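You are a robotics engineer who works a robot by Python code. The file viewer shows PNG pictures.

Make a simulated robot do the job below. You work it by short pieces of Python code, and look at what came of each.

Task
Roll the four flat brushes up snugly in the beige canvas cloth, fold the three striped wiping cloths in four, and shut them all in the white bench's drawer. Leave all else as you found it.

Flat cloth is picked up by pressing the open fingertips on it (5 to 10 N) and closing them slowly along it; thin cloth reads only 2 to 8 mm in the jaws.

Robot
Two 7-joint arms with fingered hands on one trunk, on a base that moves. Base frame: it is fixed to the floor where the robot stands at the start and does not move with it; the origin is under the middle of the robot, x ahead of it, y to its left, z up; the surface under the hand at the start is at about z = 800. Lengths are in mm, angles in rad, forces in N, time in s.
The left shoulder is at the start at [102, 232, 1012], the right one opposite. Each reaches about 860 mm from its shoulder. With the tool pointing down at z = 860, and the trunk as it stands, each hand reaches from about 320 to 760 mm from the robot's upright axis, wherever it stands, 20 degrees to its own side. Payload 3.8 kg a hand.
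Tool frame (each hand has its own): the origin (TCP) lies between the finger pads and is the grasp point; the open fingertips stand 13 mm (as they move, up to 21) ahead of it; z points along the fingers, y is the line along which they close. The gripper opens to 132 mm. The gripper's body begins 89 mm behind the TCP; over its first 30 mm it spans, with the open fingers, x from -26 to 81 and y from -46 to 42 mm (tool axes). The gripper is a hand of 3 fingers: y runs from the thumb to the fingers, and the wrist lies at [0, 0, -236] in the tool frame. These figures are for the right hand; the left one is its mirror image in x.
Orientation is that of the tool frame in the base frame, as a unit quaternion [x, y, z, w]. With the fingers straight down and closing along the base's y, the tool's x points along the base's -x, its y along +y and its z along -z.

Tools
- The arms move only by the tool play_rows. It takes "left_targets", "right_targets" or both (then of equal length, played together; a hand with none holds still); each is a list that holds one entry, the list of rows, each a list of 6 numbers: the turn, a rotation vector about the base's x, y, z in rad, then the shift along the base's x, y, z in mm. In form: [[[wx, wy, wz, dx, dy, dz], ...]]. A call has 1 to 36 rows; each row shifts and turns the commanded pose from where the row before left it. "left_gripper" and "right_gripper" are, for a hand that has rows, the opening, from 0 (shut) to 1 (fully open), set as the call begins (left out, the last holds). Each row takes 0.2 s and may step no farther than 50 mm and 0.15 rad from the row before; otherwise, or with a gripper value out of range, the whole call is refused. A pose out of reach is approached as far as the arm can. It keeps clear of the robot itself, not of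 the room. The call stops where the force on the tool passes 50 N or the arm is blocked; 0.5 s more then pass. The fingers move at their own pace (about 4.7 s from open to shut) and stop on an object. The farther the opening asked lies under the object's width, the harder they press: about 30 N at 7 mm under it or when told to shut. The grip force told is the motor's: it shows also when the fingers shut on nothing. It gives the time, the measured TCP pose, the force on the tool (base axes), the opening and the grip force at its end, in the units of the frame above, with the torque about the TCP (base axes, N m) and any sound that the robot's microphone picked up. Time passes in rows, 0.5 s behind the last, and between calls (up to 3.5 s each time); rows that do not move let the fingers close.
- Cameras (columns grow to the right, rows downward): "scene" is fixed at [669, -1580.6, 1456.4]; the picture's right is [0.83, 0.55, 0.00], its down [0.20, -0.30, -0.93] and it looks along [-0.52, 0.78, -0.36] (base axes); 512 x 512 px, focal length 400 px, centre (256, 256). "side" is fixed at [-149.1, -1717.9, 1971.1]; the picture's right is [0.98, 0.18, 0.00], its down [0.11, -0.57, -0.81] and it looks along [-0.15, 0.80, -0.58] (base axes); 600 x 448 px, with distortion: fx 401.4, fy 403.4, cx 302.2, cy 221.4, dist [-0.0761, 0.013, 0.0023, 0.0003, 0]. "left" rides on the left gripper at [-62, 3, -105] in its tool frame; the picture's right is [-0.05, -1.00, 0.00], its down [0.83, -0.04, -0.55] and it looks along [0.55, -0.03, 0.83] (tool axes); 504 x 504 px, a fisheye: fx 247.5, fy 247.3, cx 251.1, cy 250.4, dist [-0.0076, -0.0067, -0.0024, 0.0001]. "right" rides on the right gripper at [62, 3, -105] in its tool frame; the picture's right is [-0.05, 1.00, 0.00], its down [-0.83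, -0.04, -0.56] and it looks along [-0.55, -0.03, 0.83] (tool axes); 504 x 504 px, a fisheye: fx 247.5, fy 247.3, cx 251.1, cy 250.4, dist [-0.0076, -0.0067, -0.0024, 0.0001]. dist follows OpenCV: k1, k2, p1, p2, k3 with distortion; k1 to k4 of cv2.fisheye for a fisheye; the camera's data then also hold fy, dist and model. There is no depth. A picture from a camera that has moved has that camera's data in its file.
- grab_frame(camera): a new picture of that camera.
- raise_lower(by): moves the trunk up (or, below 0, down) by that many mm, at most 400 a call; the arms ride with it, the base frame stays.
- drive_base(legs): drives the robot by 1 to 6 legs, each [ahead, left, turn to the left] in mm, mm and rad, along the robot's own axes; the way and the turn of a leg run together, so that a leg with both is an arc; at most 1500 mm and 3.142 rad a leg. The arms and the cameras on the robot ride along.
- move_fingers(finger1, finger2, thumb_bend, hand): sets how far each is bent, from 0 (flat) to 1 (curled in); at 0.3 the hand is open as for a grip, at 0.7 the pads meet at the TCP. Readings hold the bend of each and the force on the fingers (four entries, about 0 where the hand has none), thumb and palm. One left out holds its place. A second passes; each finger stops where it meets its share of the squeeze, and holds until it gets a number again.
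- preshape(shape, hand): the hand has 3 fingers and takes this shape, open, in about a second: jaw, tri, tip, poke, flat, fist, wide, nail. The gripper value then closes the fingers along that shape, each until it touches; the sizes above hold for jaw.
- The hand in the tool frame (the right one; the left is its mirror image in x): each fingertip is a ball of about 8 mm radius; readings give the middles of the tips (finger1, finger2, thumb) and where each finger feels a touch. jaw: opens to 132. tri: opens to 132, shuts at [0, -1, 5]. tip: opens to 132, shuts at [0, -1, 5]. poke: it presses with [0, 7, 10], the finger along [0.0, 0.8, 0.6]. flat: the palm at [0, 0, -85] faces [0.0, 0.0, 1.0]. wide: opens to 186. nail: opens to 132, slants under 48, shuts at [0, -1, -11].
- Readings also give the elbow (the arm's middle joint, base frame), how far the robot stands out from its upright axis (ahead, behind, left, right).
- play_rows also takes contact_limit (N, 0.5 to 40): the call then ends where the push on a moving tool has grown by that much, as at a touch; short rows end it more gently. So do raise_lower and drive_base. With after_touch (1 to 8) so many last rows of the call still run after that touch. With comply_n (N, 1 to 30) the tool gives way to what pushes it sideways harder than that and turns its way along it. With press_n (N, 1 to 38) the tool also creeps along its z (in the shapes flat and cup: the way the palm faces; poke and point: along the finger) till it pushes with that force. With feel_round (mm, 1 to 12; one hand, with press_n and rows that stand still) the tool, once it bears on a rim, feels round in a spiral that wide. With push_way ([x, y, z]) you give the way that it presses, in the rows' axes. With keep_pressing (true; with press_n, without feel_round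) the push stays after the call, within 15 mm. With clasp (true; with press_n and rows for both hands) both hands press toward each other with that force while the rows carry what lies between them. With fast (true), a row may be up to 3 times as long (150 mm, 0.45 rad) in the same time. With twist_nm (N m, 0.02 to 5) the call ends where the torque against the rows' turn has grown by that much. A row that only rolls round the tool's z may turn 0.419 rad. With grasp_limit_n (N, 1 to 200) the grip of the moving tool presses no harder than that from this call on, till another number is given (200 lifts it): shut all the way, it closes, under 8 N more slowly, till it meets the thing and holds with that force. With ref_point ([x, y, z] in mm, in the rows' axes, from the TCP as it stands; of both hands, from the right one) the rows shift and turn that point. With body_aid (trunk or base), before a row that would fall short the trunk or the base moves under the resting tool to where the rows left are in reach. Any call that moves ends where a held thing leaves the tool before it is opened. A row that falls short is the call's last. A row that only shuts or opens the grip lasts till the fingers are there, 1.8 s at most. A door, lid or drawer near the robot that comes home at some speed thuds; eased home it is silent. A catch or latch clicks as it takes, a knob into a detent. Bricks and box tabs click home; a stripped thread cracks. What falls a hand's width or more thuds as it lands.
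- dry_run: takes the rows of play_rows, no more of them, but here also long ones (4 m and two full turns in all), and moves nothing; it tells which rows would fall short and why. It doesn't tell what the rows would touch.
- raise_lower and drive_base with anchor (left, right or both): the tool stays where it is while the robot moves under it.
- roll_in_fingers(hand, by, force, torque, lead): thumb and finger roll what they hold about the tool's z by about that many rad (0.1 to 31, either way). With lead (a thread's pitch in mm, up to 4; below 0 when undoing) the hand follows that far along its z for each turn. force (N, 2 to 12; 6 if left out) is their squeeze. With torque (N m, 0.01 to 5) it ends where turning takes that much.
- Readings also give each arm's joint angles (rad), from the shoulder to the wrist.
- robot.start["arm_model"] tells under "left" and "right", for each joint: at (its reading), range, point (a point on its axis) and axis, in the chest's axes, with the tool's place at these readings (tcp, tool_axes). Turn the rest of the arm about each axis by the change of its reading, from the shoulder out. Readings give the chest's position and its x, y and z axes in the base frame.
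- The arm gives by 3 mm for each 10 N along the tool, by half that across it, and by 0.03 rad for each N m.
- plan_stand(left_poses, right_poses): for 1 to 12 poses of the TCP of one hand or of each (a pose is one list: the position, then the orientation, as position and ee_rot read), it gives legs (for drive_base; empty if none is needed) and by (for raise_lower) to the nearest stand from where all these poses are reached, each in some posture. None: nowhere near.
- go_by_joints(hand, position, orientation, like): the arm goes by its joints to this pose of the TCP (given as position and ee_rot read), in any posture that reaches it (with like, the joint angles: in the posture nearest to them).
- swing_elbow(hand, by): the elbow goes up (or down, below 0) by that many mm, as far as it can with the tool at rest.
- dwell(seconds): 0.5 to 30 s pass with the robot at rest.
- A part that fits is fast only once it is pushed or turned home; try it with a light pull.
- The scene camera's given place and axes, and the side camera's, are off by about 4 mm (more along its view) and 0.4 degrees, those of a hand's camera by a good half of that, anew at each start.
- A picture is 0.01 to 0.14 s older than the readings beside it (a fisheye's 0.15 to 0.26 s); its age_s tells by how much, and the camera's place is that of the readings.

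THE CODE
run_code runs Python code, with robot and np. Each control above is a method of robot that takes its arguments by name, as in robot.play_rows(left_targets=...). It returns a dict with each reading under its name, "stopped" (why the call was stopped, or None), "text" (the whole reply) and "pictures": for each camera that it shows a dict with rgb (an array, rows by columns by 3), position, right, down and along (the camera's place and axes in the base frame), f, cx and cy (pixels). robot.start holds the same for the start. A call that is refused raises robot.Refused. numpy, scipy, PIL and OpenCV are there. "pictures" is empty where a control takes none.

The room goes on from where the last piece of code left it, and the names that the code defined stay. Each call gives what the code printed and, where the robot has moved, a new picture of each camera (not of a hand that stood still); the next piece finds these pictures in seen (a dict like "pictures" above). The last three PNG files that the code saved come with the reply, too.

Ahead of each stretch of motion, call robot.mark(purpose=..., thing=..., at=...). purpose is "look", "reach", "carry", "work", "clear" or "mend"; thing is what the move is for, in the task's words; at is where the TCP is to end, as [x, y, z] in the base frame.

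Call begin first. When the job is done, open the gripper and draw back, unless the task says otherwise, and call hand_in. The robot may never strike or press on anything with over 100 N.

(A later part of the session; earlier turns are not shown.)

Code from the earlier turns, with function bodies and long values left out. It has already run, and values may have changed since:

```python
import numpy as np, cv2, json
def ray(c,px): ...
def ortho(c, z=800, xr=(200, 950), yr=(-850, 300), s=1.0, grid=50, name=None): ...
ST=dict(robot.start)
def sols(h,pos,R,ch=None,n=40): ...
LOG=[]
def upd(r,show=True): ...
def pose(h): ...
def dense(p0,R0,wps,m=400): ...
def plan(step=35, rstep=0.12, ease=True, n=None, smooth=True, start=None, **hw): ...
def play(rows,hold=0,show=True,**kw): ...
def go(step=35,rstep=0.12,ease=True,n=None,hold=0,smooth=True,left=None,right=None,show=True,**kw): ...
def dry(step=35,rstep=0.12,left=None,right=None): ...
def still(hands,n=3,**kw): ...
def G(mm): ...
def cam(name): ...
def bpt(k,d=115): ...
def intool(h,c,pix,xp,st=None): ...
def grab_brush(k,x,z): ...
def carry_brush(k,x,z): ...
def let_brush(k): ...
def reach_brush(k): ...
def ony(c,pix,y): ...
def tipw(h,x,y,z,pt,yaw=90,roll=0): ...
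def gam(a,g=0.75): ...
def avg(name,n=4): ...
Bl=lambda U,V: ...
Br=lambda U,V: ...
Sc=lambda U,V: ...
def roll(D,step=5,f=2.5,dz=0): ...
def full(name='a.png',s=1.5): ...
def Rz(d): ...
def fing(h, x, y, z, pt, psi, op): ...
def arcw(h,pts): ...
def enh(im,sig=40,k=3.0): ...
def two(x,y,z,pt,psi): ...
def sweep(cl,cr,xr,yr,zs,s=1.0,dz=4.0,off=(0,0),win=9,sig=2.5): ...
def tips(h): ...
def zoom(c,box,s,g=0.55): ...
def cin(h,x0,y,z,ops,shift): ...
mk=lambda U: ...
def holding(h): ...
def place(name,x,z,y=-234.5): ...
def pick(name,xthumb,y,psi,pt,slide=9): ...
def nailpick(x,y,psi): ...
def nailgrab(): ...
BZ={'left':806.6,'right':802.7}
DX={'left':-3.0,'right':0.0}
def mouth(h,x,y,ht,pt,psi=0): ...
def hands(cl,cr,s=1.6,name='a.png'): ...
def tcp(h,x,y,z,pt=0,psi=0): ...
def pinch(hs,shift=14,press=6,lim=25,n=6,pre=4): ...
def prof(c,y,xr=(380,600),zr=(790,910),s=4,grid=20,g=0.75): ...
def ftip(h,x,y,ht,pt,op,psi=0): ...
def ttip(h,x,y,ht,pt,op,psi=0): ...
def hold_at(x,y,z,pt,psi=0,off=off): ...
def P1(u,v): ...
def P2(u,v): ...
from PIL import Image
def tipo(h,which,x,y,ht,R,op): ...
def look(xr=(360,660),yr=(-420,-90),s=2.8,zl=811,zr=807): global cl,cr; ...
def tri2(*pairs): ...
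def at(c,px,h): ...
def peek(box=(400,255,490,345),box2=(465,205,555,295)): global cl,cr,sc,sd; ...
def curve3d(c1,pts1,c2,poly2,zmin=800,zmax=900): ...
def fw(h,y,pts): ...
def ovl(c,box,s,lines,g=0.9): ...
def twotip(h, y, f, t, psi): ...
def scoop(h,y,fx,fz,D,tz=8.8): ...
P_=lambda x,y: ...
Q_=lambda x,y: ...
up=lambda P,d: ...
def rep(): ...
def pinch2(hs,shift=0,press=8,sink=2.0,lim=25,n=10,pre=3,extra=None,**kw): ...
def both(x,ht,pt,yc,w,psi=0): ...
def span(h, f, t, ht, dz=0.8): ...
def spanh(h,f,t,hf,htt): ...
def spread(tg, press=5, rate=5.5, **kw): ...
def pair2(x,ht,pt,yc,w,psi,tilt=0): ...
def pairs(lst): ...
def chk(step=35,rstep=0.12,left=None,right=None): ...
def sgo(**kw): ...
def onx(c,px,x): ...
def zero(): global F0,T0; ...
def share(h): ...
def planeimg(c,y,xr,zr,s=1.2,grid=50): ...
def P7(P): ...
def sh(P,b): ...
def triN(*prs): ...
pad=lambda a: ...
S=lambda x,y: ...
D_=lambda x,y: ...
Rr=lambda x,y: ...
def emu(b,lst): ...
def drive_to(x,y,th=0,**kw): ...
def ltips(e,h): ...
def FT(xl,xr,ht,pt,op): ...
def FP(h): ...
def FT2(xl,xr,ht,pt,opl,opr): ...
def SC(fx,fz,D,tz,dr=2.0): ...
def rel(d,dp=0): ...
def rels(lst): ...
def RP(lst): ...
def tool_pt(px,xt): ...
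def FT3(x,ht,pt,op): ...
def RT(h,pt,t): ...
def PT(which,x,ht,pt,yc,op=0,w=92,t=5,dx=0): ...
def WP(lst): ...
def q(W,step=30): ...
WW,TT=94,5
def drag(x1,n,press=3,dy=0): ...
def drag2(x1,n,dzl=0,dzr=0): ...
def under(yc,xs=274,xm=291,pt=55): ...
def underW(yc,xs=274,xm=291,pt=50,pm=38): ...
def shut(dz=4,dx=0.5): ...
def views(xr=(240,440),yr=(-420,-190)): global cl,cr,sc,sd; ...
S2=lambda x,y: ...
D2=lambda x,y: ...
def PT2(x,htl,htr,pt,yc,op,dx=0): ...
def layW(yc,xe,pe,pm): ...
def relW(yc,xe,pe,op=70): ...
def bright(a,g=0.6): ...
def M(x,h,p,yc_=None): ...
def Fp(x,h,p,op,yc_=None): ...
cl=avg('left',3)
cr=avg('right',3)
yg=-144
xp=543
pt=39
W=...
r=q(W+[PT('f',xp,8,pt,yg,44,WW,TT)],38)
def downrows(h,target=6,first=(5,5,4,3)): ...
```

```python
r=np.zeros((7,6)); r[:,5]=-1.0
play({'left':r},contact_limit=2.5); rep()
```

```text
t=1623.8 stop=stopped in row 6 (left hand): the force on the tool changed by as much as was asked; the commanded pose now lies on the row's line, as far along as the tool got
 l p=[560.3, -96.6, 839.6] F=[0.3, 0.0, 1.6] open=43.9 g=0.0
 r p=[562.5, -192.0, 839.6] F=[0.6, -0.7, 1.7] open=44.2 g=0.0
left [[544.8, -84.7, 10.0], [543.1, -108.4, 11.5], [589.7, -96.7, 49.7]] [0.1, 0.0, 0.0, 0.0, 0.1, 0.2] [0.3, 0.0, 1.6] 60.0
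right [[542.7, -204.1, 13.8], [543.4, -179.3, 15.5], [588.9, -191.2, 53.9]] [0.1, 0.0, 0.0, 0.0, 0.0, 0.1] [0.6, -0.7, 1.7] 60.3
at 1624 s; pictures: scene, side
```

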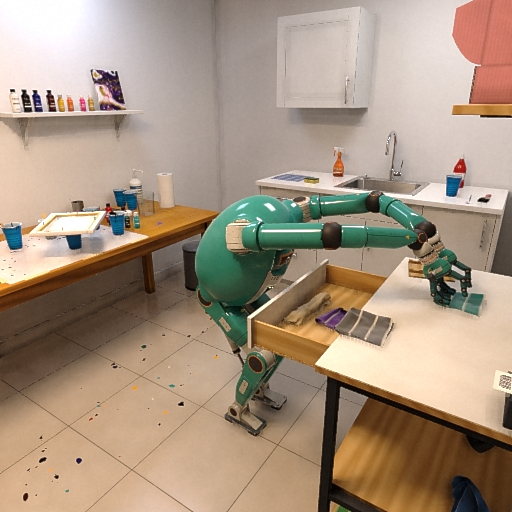

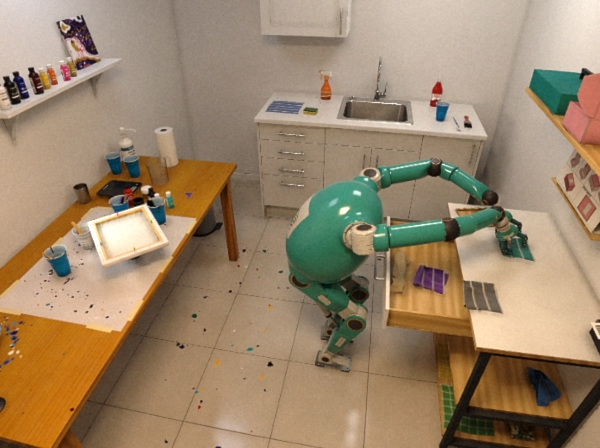

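```python
robot.mark(purpose='carry',thing='green striped wiping cloth',at=[331,-191,836])
drag2(465,9,-1.2,-2.0)
look((390,590),(-250,-30),s=4,zl=814,zr=810)
```

```text
t=1626.0 stop=None
 l p=[481.8, -97.3, 839.2] F=[0.7, 0.3, 4.5] open=43.5 g=0.0
 r p=[484.1, -192.2, 838.8] F=[1.2, -0.9, 3.6] open=43.5 g=0.0
left [[466.2, -85.4, 9.6], [464.3, -109.7, 10.9], [511.2, -97.4, 49.2]] [0.0, 0.0, 0.1, 0.1, 0.0, 0.0] [0.7, 0.3, 4.5] 60.2
right [[466.3, -203.9, 11.8], [465.1, -179.4, 14.7], [510.4, -191.5, 53.2]] [0.0, 0.1, 0.1, 0.0, 0.0, 0.0] [1.2, -0.9, 3.6] 60.0
at 1626 s; pictures: scene, right, left, side, a.png, c.png
```

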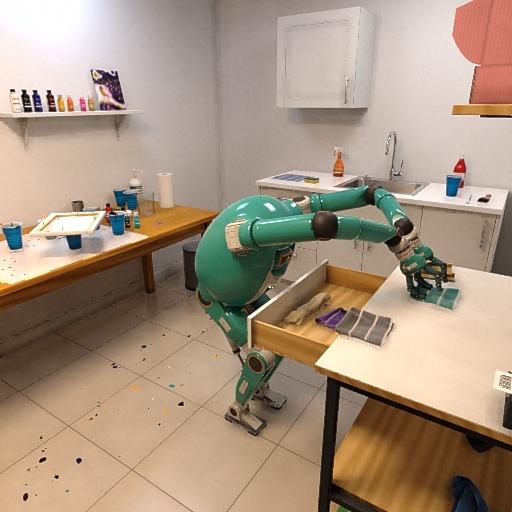

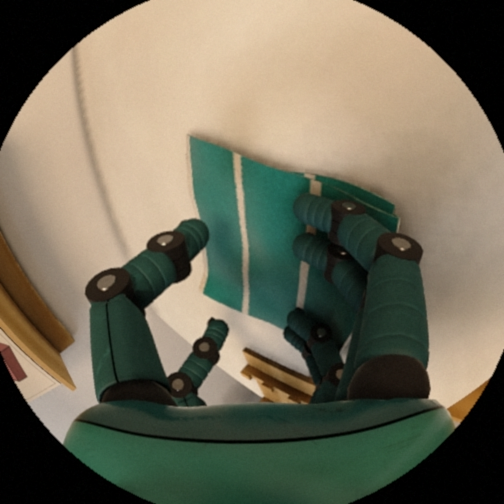

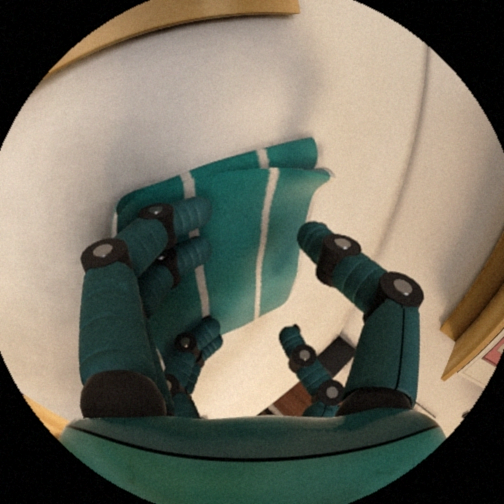

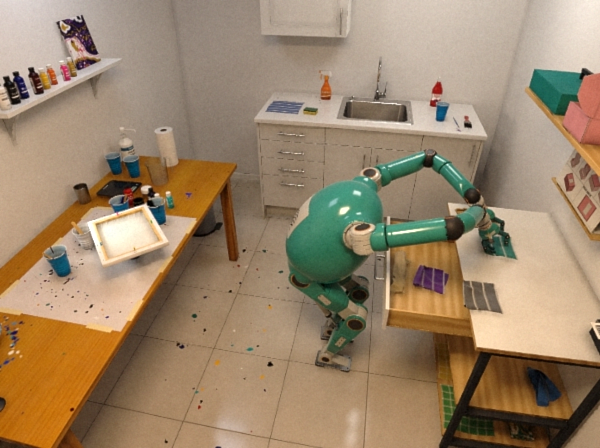

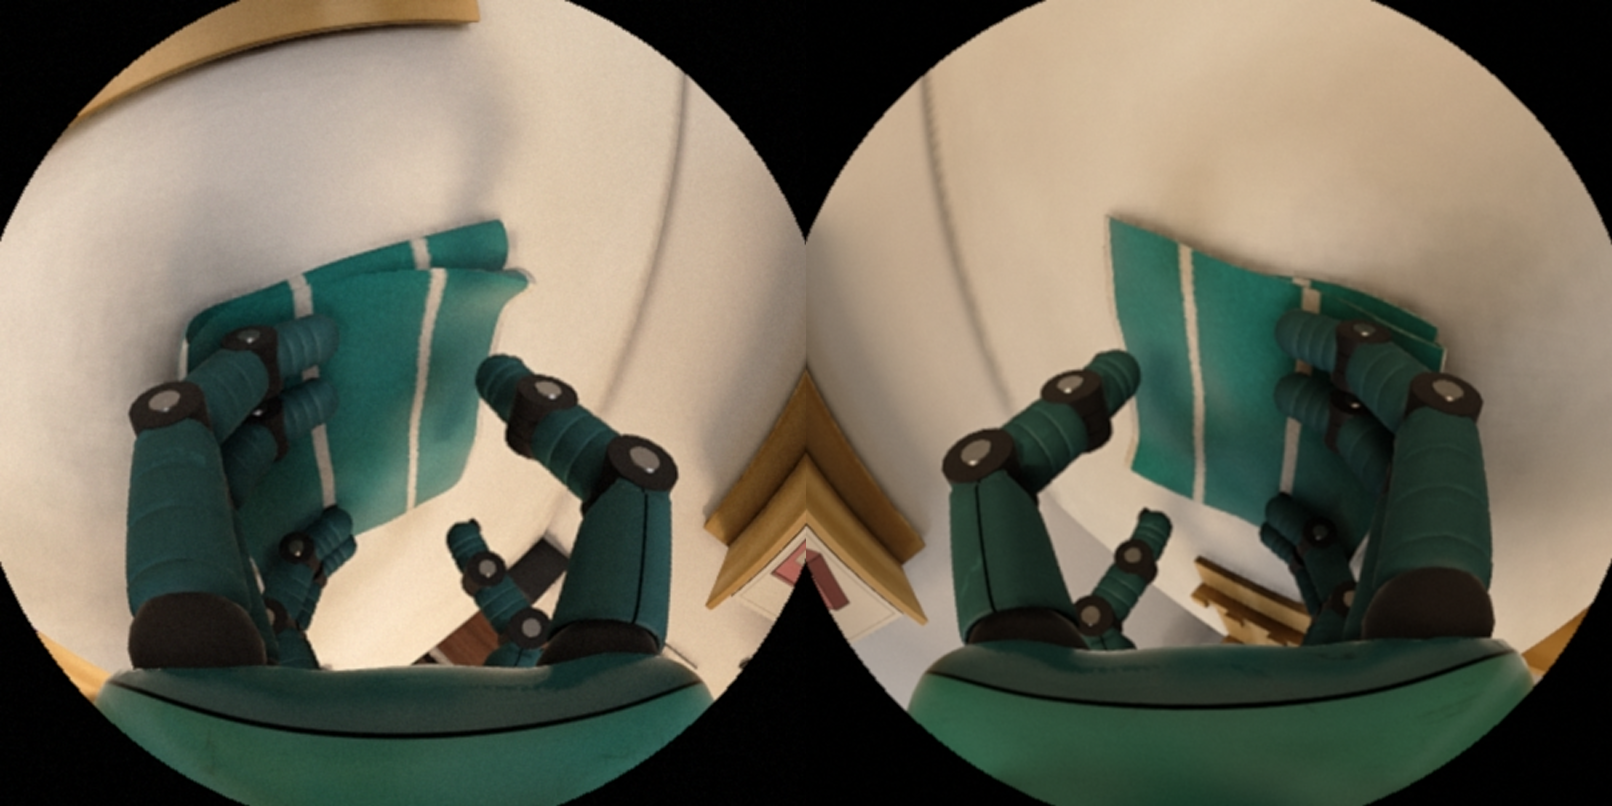

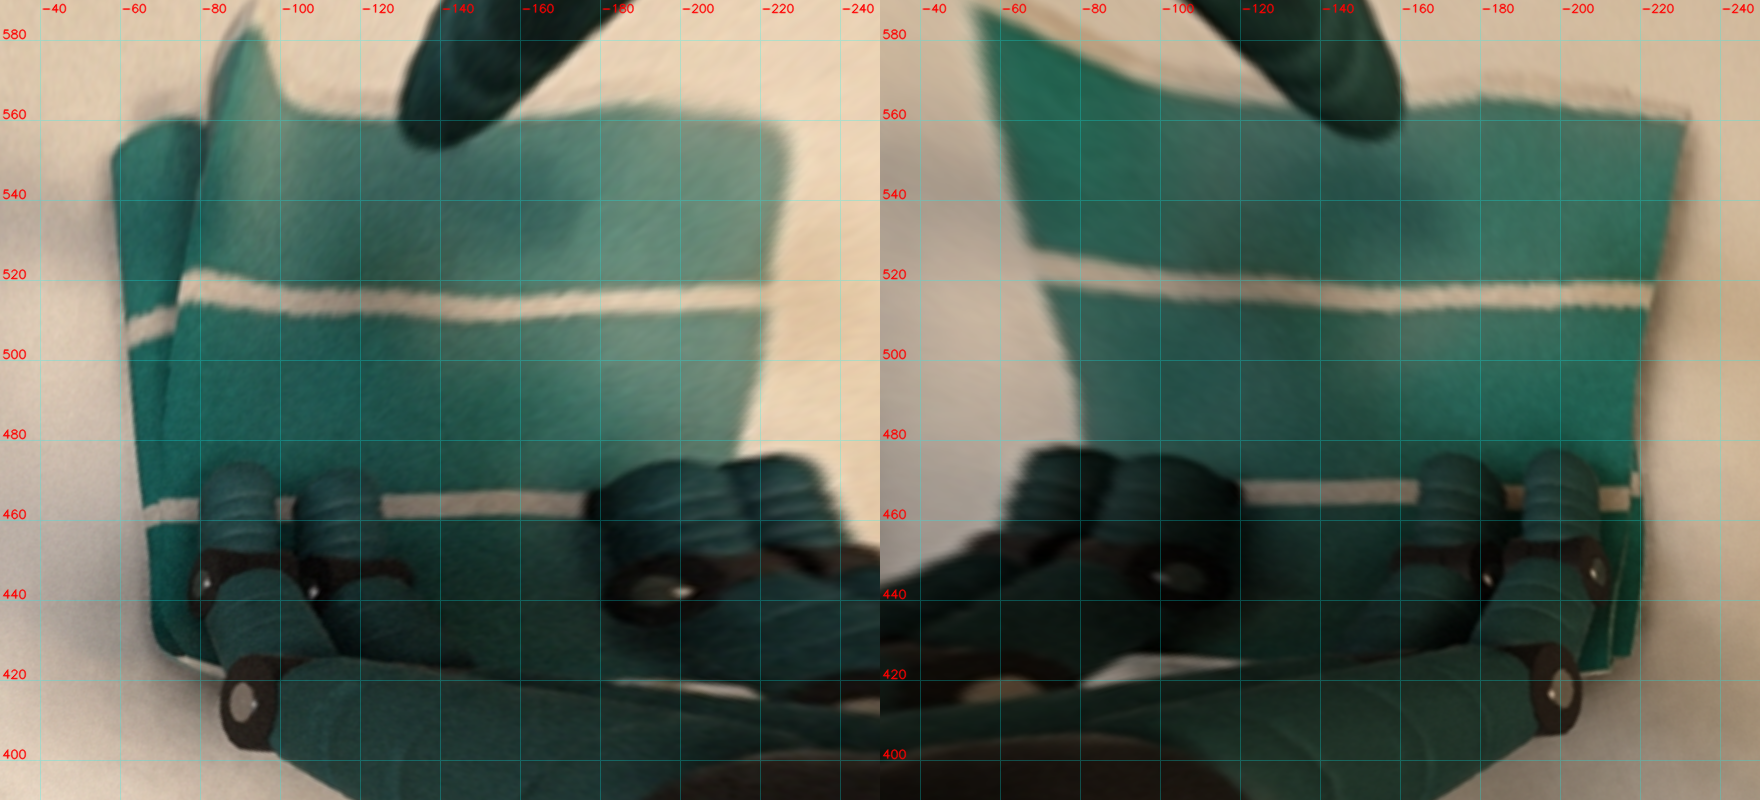

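```python
drag2(311,14,0.3,-1.2)
look((240,440),(-250,-30),s=4,zl=814,zr=810)
```

```text
t=1629.3 stop=None
 l p=[327.6, -96.7, 839.4] F=[1.2, -0.3, 4.4] open=44.5 g=0.1
 r p=[330.3, -192.5, 838.1] F=[1.4, -0.9, 4.7] open=44.4 g=0.0
left [[310.7, -84.4, 9.3], [310.9, -108.5, 10.8], [357.0, -96.8, 49.4]] [0.1, 0.0, 0.1, 0.0, 0.0, 0.0] [1.2, -0.3, 4.4] 60.7
right [[310.3, -204.3, 11.1], [311.3, -179.7, 14.0], [356.6, -191.8, 52.5]] [0.1, 0.1, 0.0, 0.0, 0.0, 0.0] [1.4, -0.9, 4.7] 60.8
at 1630 s; pictures: scene, right, left, side, a.png, c.png
```

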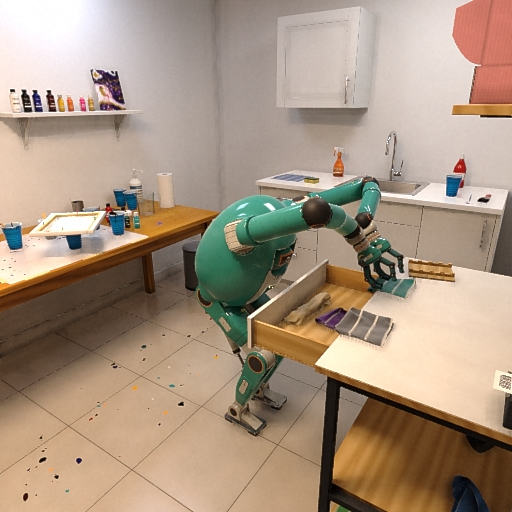

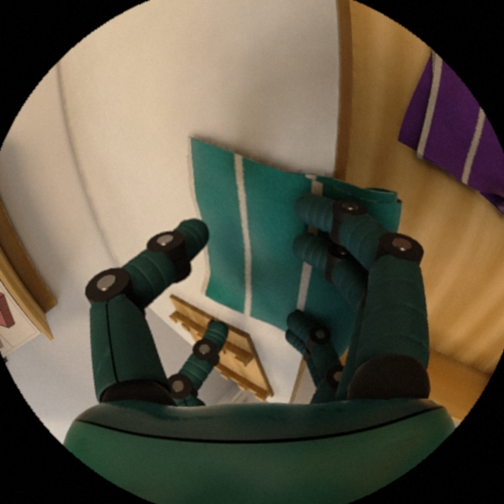

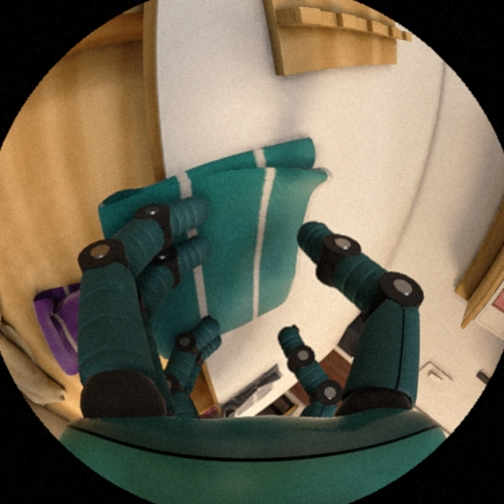

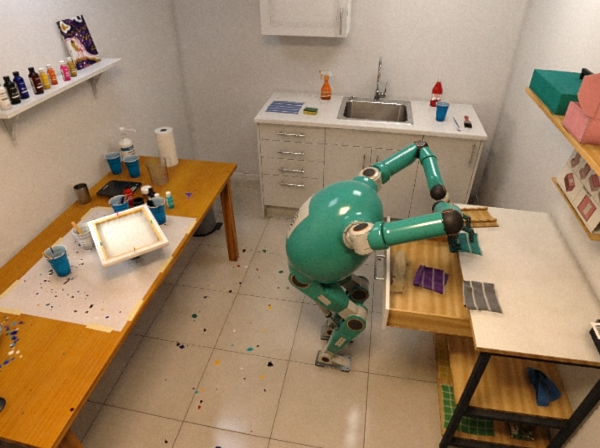

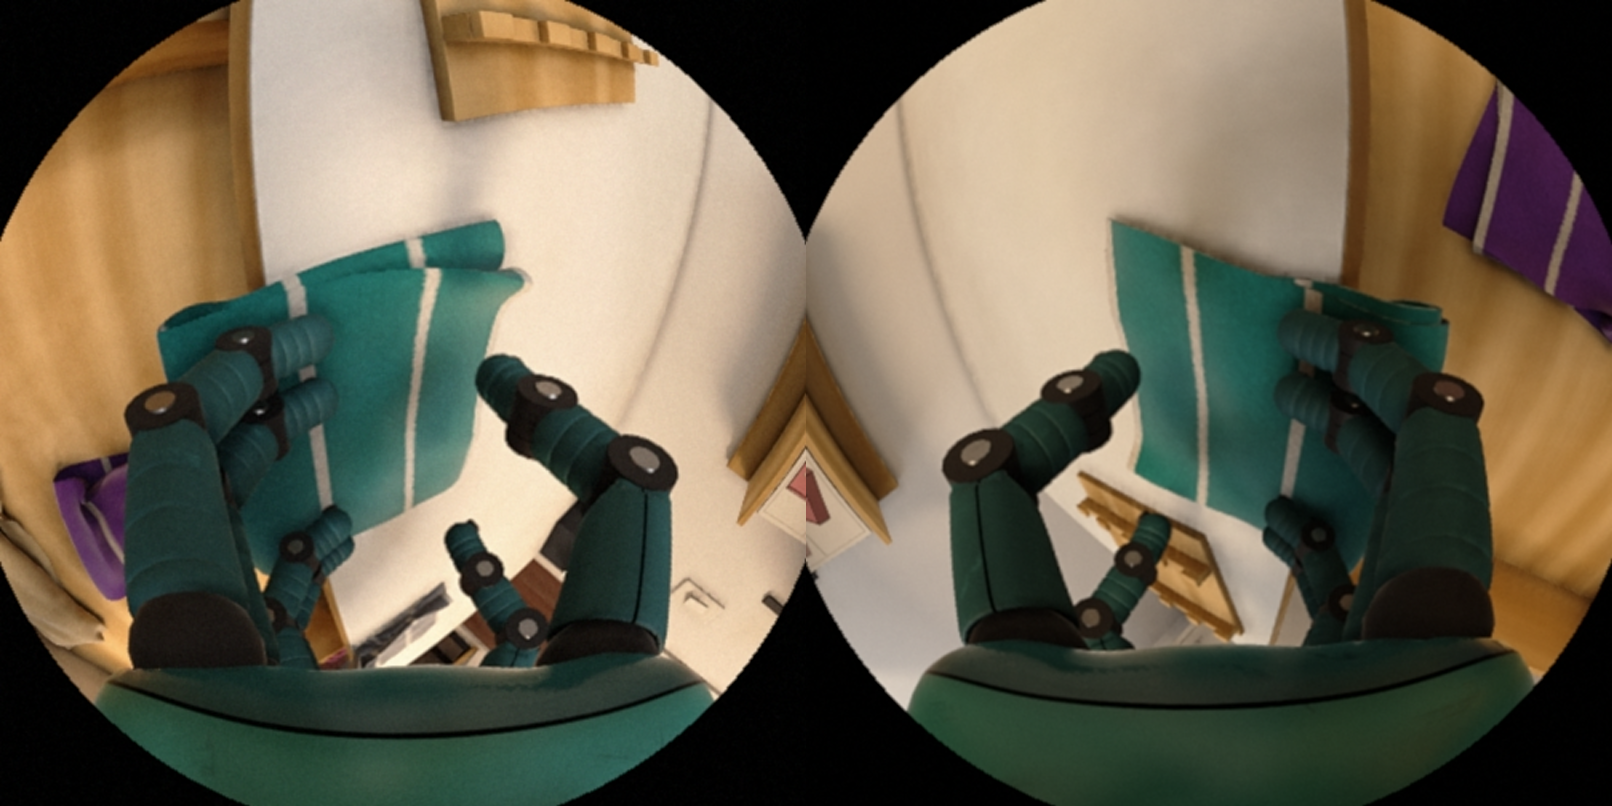

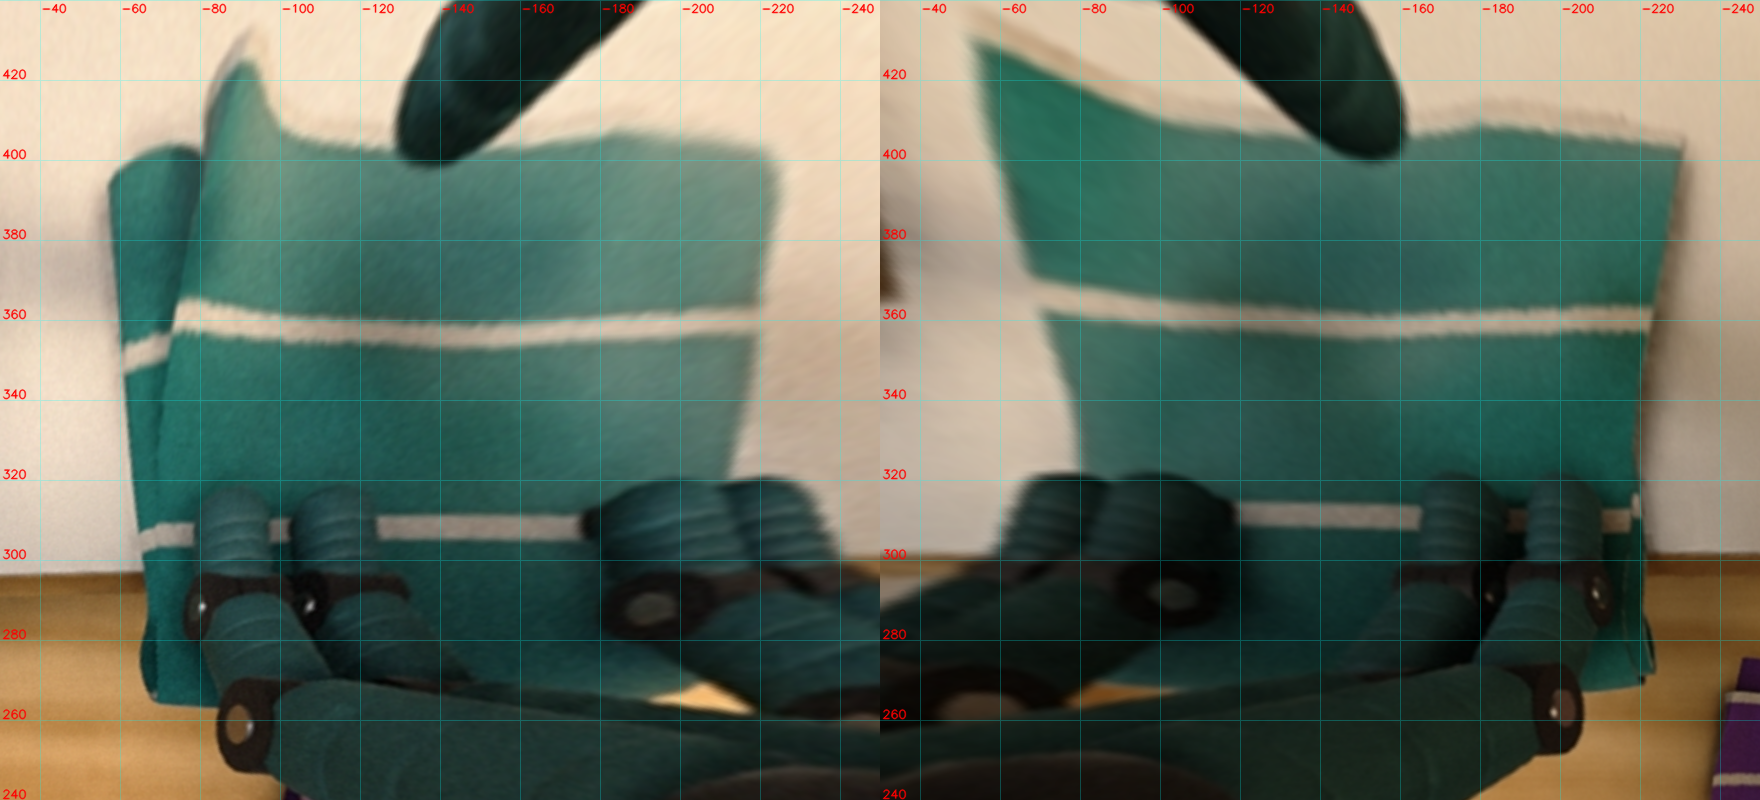

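```python
yg=-145
def Fg(x,ht,p,op,yc_): return PT('f',x,ht,p,yc_,op,WW,TT)
W=[Fg(309,27,39,48,yg),Fg(282,37,40,56,yg),Fg(254,24,42,66,yg),Fg(246,-3,45,72,yg),Fg(255,-28,48,72,yg),Fg(274,-38,52,72,yg),Fg(290,-36,55,72,yg)]
r=q(W,18); print(r); assert r[0]
robot.mark(purpose='reach',thing='green striped wiping cloth',at=[296,-192,819])
sgo(**WP(W),step=18,left_gripper=G(72),right_gripper=G(72)); rep()
def hv(g=0.75,bl=(130,130,380,380),br=(130,130,380,380)):
    global cl,cr
    cl=avg('left',2); cr=avg('right',2); s=950/(bl[3]-bl[1])
    Image.fromarray(np.hstack([zoom(cl,bl,s,g),zoom(cr,br,s,g)])).save('a.png')
hv(0.55)
```

```text
(True, '')
t=1632.6 stop=None
 l p=[308.5, -97.4, 807.9] F=[0.2, -0.1, 0.7] open=71.9 g=0.1
 r p=[310.3, -191.9, 803.7] F=[0.1, -0.6, -0.6] open=72.1 g=0.1
left [[291.9, -86.3, -38.6], [290.5, -110.4, -37.8], [340.3, -97.5, 35.7]] [0.0, 0.0, 0.1, 0.0, 0.0, 0.0] [0.2, -0.1, 0.7] 88.7
right [[289.9, -203.1, -38.6], [288.3, -180.2, -38.0], [338.8, -191.4, 36.5]] [0.0, 0.0, 0.0, 0.0, 0.0, 0.0] [0.1, -0.6, -0.6] 89.8
at 1633 s; pictures: scene, right, left, side, a.png
```

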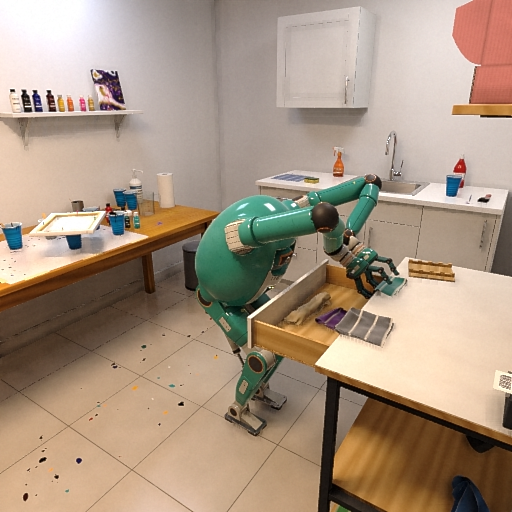

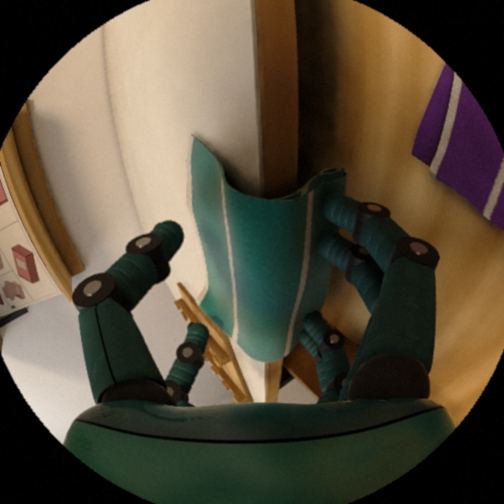

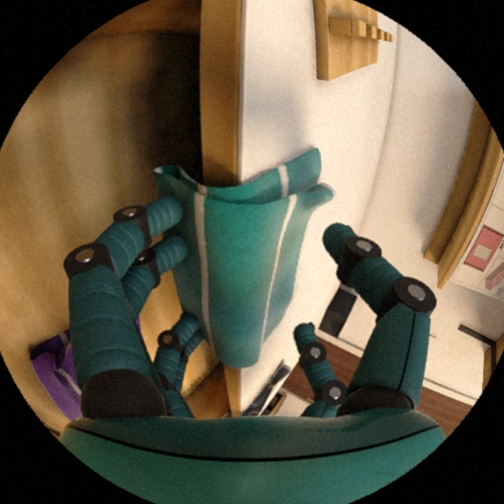

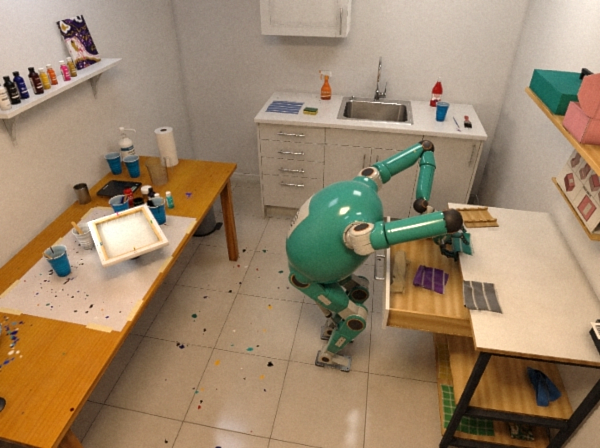

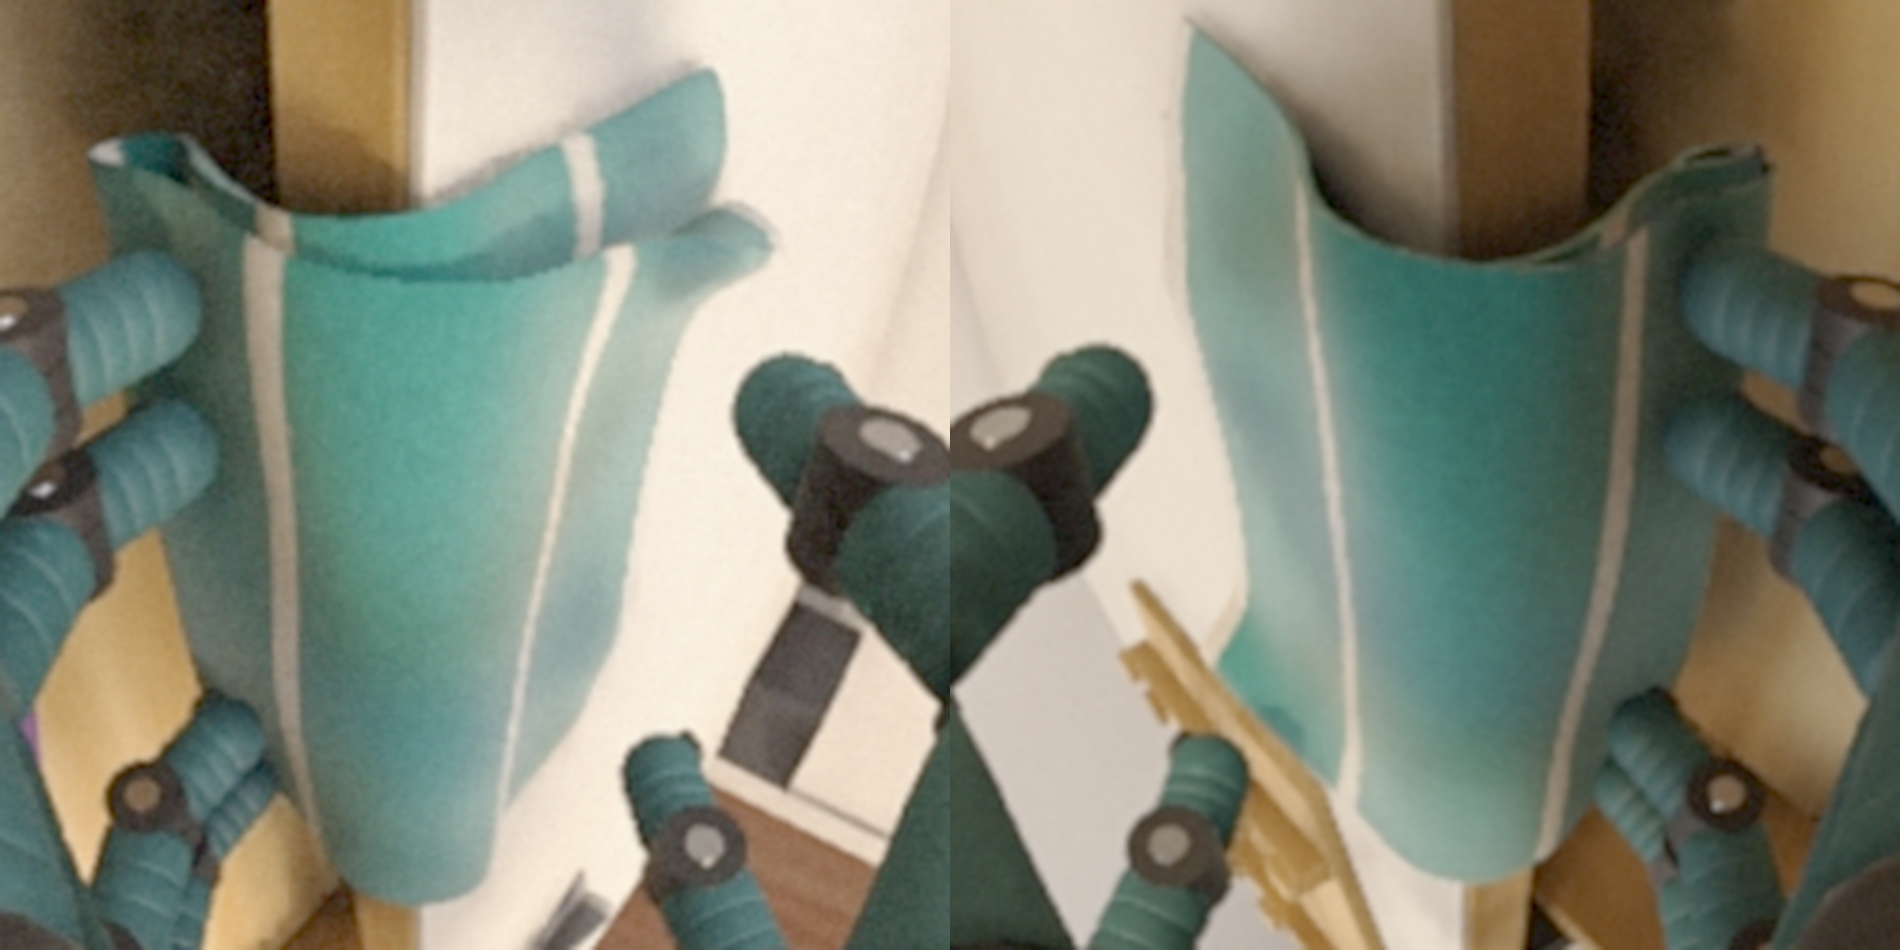

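```python
cl=avg('left',5); cr=avg('right',5); sc=avg('scene',4); sd=avg('side',4)
Image.fromarray(np.hstack([ortho(cl,813,(280,420),(-250,-30),s=4,grid=20),ortho(cr,809,(280,420),(-250,-30),s=4,grid=20)])).save('c.png')
def ony(c,px,y):
    d=ray(c,px); return c['position']+d*(y-c['position'][1])/d[1]
# outline of the near side edges, taken at their known y
for nm,uv in (('spine',(154,170)),('loop',(179,166)),('stripe1',(201,190)),('bend',(235,187)),('stripe2',(281,167)),('far',(317,148))): print('L',nm,(ony(cl,uv,-66)-[DX['left'],0,BZ['left']]).round(0))
for nm,uv in (('spine',(345,172)),('stripe1',(312,187)),('bend',(270,198)),('stripe2',(222,176)),('far',(194,135))): print('R',nm,(ony(cr,uv,-220)-[DX['right'],0,BZ['right']]).round(0))
print(DX,BZ,ST['left_bend'],ST['right_bend'])
Image.fromarray(np.hstack([zoom(sc,(355,260,425,315),13,0.7),zoom(sd,(430,220,490,275),13,0.7)])).save('b.png')
```

```text
L spine [292. -66. -44.]
L loop [302. -66. -38.]
L stripe1 [289. -66.  -8.]
L bend [299. -66.   0.]
L stripe2 [334. -66.   2.]
L far [393. -66.  -2.]
R spine [ 294. -220.  -48.]
R stripe1 [ 291. -220.  -19.]
R bend [ 294. -220.    1.]
R stripe2 [ 327. -220.    4.]
R far [ 443. -220.  -30.]
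{'left': -3.0, 'right': 0.0} {'left': 806.6, 'right': 802.7} [0.48, 0.48, 0.48] [0.48, 0.48, 0.48]
at 1633 s; pictures: c.png, b.png
```

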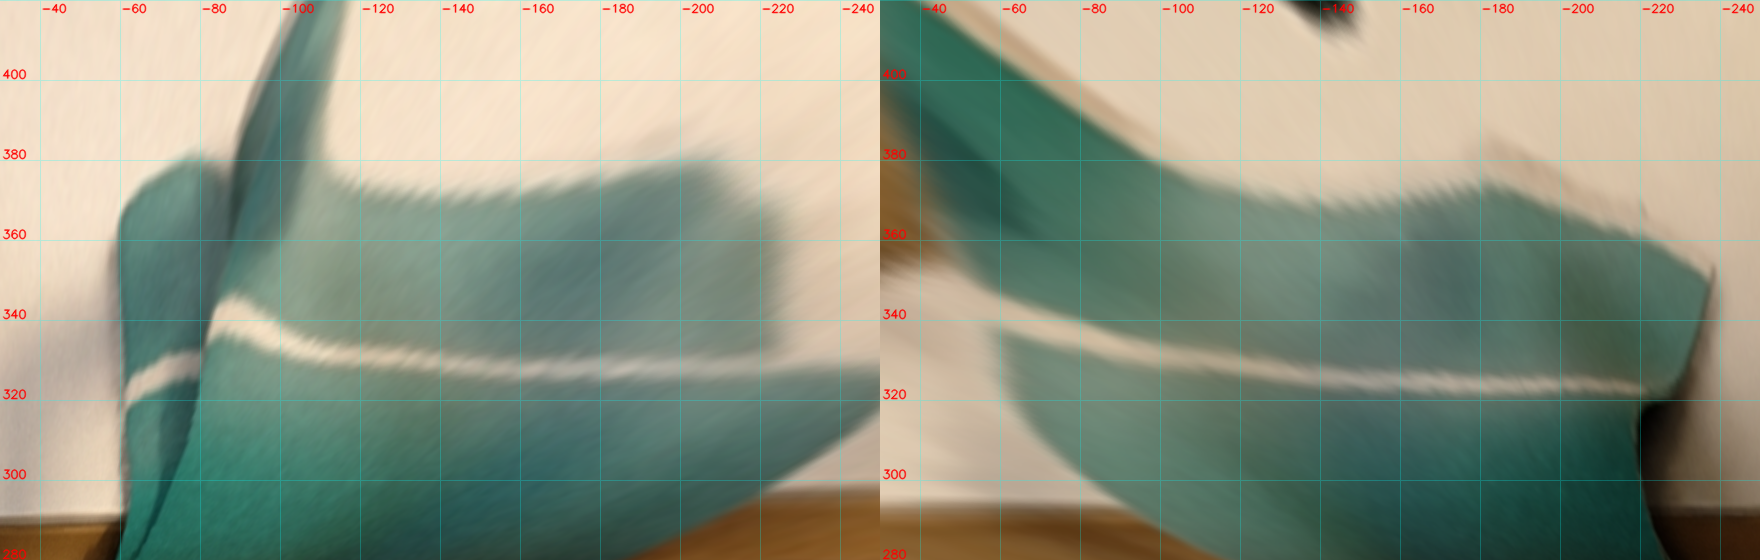

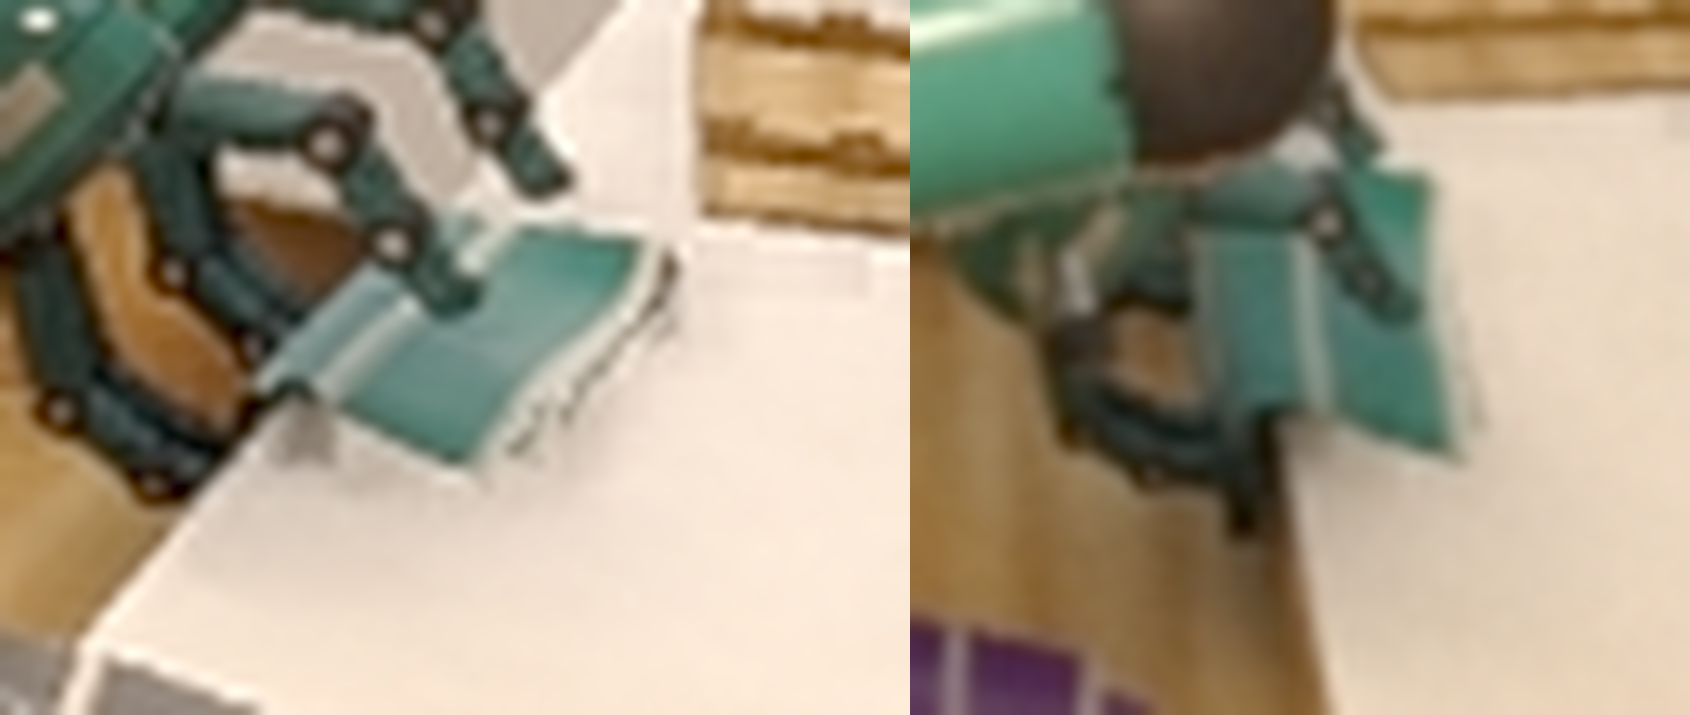

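```python
for h in('left','right'):
    p,R=pose(h); t=np.array(ST[h+'_fingertips']); print(h,t.tolist(),R[:,1].round(2),R[:,2].round(2))
# thumb tip against bend, from the readings logged so far
rec=[]
for L in LOG:
    d=L if isinstance(L,dict) else None
    if d is None: continue
    for h in('left','right'):
        if h+'_bend' in d and h+'_fingertips' in d and d.get(h+'_shape','jaw')=='jaw':
            rec.append([d[h+'_bend'][2],*d[h+'_fingertips'][2][1:],d[h+'_bend'][0],*d[h+'_fingertips'][0][1:]])
rec=np.array(rec); print(type(LOG[0]),len(LOG),rec.shape)
if len(rec):
    for b in np.unique(rec[:,0]):
        m=rec[:,0]==b; print(b,m.sum(),np.median(rec[m,1:3],0).round(1))
```

```text
left [[-11.8, 43.9, 5.9], [12.4, 44.1, 6.3], [-0.1, -44.7, 3.8]] [-0.57 -0.   -0.82] [ 0.82 -0.08 -0.57]
right [[11.6, 44.2, 4.8], [-11.4, 44.6, 5.1], [-0.2, -45.4, 3.3]] [-0.57 -0.   -0.82] [ 0.82  0.08 -0.57]
<class 'dict'> 634 (1226, 6)
0.3 22 [-74.9   3.8]
0.32 2 [-72.1   5. ]
0.33 2 [-71.2   4.2]
0.38 2 [-63.2   3.9]
0.39 3 [-60.4   3.7]
0.4 1 [-55.2   3.9]
0.41 4 [-54.6   3.8]
0.42 15 [-55.4   4. ]
0.43 10 [-53.9   4. ]
0.44 14 [-53.9   3.8]
0.45 12 [-51.5   4. ]
0.46 12 [-49.    3.9]
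0.47 5 [-47.5   4.1]
0.48 20 [-45.4   3.8]
0.49 15 [-44.1   4.5]
0.5 5 [-41.7   3.7]
0.51 12 [-40.    4.2]
0.52 22 [-39.4   4.3]
0.53 4 [-37.    4.1]
0.54 17 [-33.7   3.9]
0.55 12 [-33.8   3.9]
0.56 35 [-30.9   3.9]
0.57 40 [-31.    4.2]
0.58 35 [-29.3   4.2]
0.59 134 [-26.8   4.3]
0.6 47 [-25.7   3.6]
0.61 82 [-23.6   3.8]
0.62 38 [-22.1   4.1]
0.63 71 [-20.1   3.9]
0.64 24 [-18.5   3.7]
0.65 35 [-16.5   4. ]
0.66 12 [-14.4   3.5]
0.67 19 [-12.4   3.7]
0.68 59 [-11.6   3.8]
0.69 54 [-9.3  3.8]
0.7 264 [-5.6  4.1]
0.71 52 [-6.8  3.3]
0.72 10 [-4.   2.3]
0.73 3 [-0.9  0.4]
0.74 1 [-1.8 -0.2]
at 1633 s; pictures: none, as the robot has not moved
```

```python
robot.mark(purpose='mend',thing='green striped wiping cloth',at=[310,-192,804])
still(['left','right'],1,grasp_limit_n=6)
upd(robot.move_fingers(thumb_bend=0.662,hand='right')); rep()
upd(robot.move_fingers(thumb_bend=0.670,hand='left')); rep()
print(ST['left_bend'],ST['right_bend']); hv(0.55)
```

```text
t=1633.1 stop=None
 l p=[308.4, -97.3, 807.7] F=[0.4, -0.1, 0.5] open=71.9 g=0.1
 r p=[310.2, -191.8, 803.4] F=[0.0, -0.7, -0.2] open=72.1 g=0.1
t=1634.4 stop=None
 l p=[308.4, -97.3, 807.8] F=[0.3, -0.2, 0.8] open=71.9 g=0.1
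 r p=[310.1, -191.9, 803.4] F=[0.0, -0.7, -0.2] open=61.0 g=0.1
left [[291.8, -86.2, -38.7], [290.4, -110.3, -37.9], [340.2, -97.4, 35.6]] [0.0, 0.1, 0.0, 0.0, 0.1, 0.1] [0.3, -0.2, 0.8] 88.7
right [[289.7, -203.1, -38.9], [288.1, -180.2, -38.3], [331.6, -191.9, 23.6]] [0.0, 0.0, 0.0, 0.0, 0.0, 0.1] [0.0, -0.7, -0.2] 75.5
t=1635.7 stop=None
 l p=[308.4, -97.3, 807.8] F=[0.2, -0.2, 0.6] open=58.7 g=0.0
 r p=[310.3, -191.8, 803.8] F=[0.3, -0.6, 0.9] open=47.9 g=0.0
left [[291.8, -86.2, -38.7], [290.4, -110.3, -37.9], [332.0, -98.5, 22.4]] [0.0, 0.0, 0.0, 0.0, 0.1, 0.0] [0.2, -0.2, 0.6] 73.2
right [[289.9, -203.0, -38.5], [288.3, -180.1, -37.9], [324.1, -191.4, 13.8]] [0.0, 0.0, 0.0, 0.1, 0.1, 0.1] [0.3, -0.6, 0.9] 62.7
[0.48, 0.48, 0.6] [0.48, 0.48, 0.65]
at 1636 s; pictures: scene, right, left, side, a.png
```

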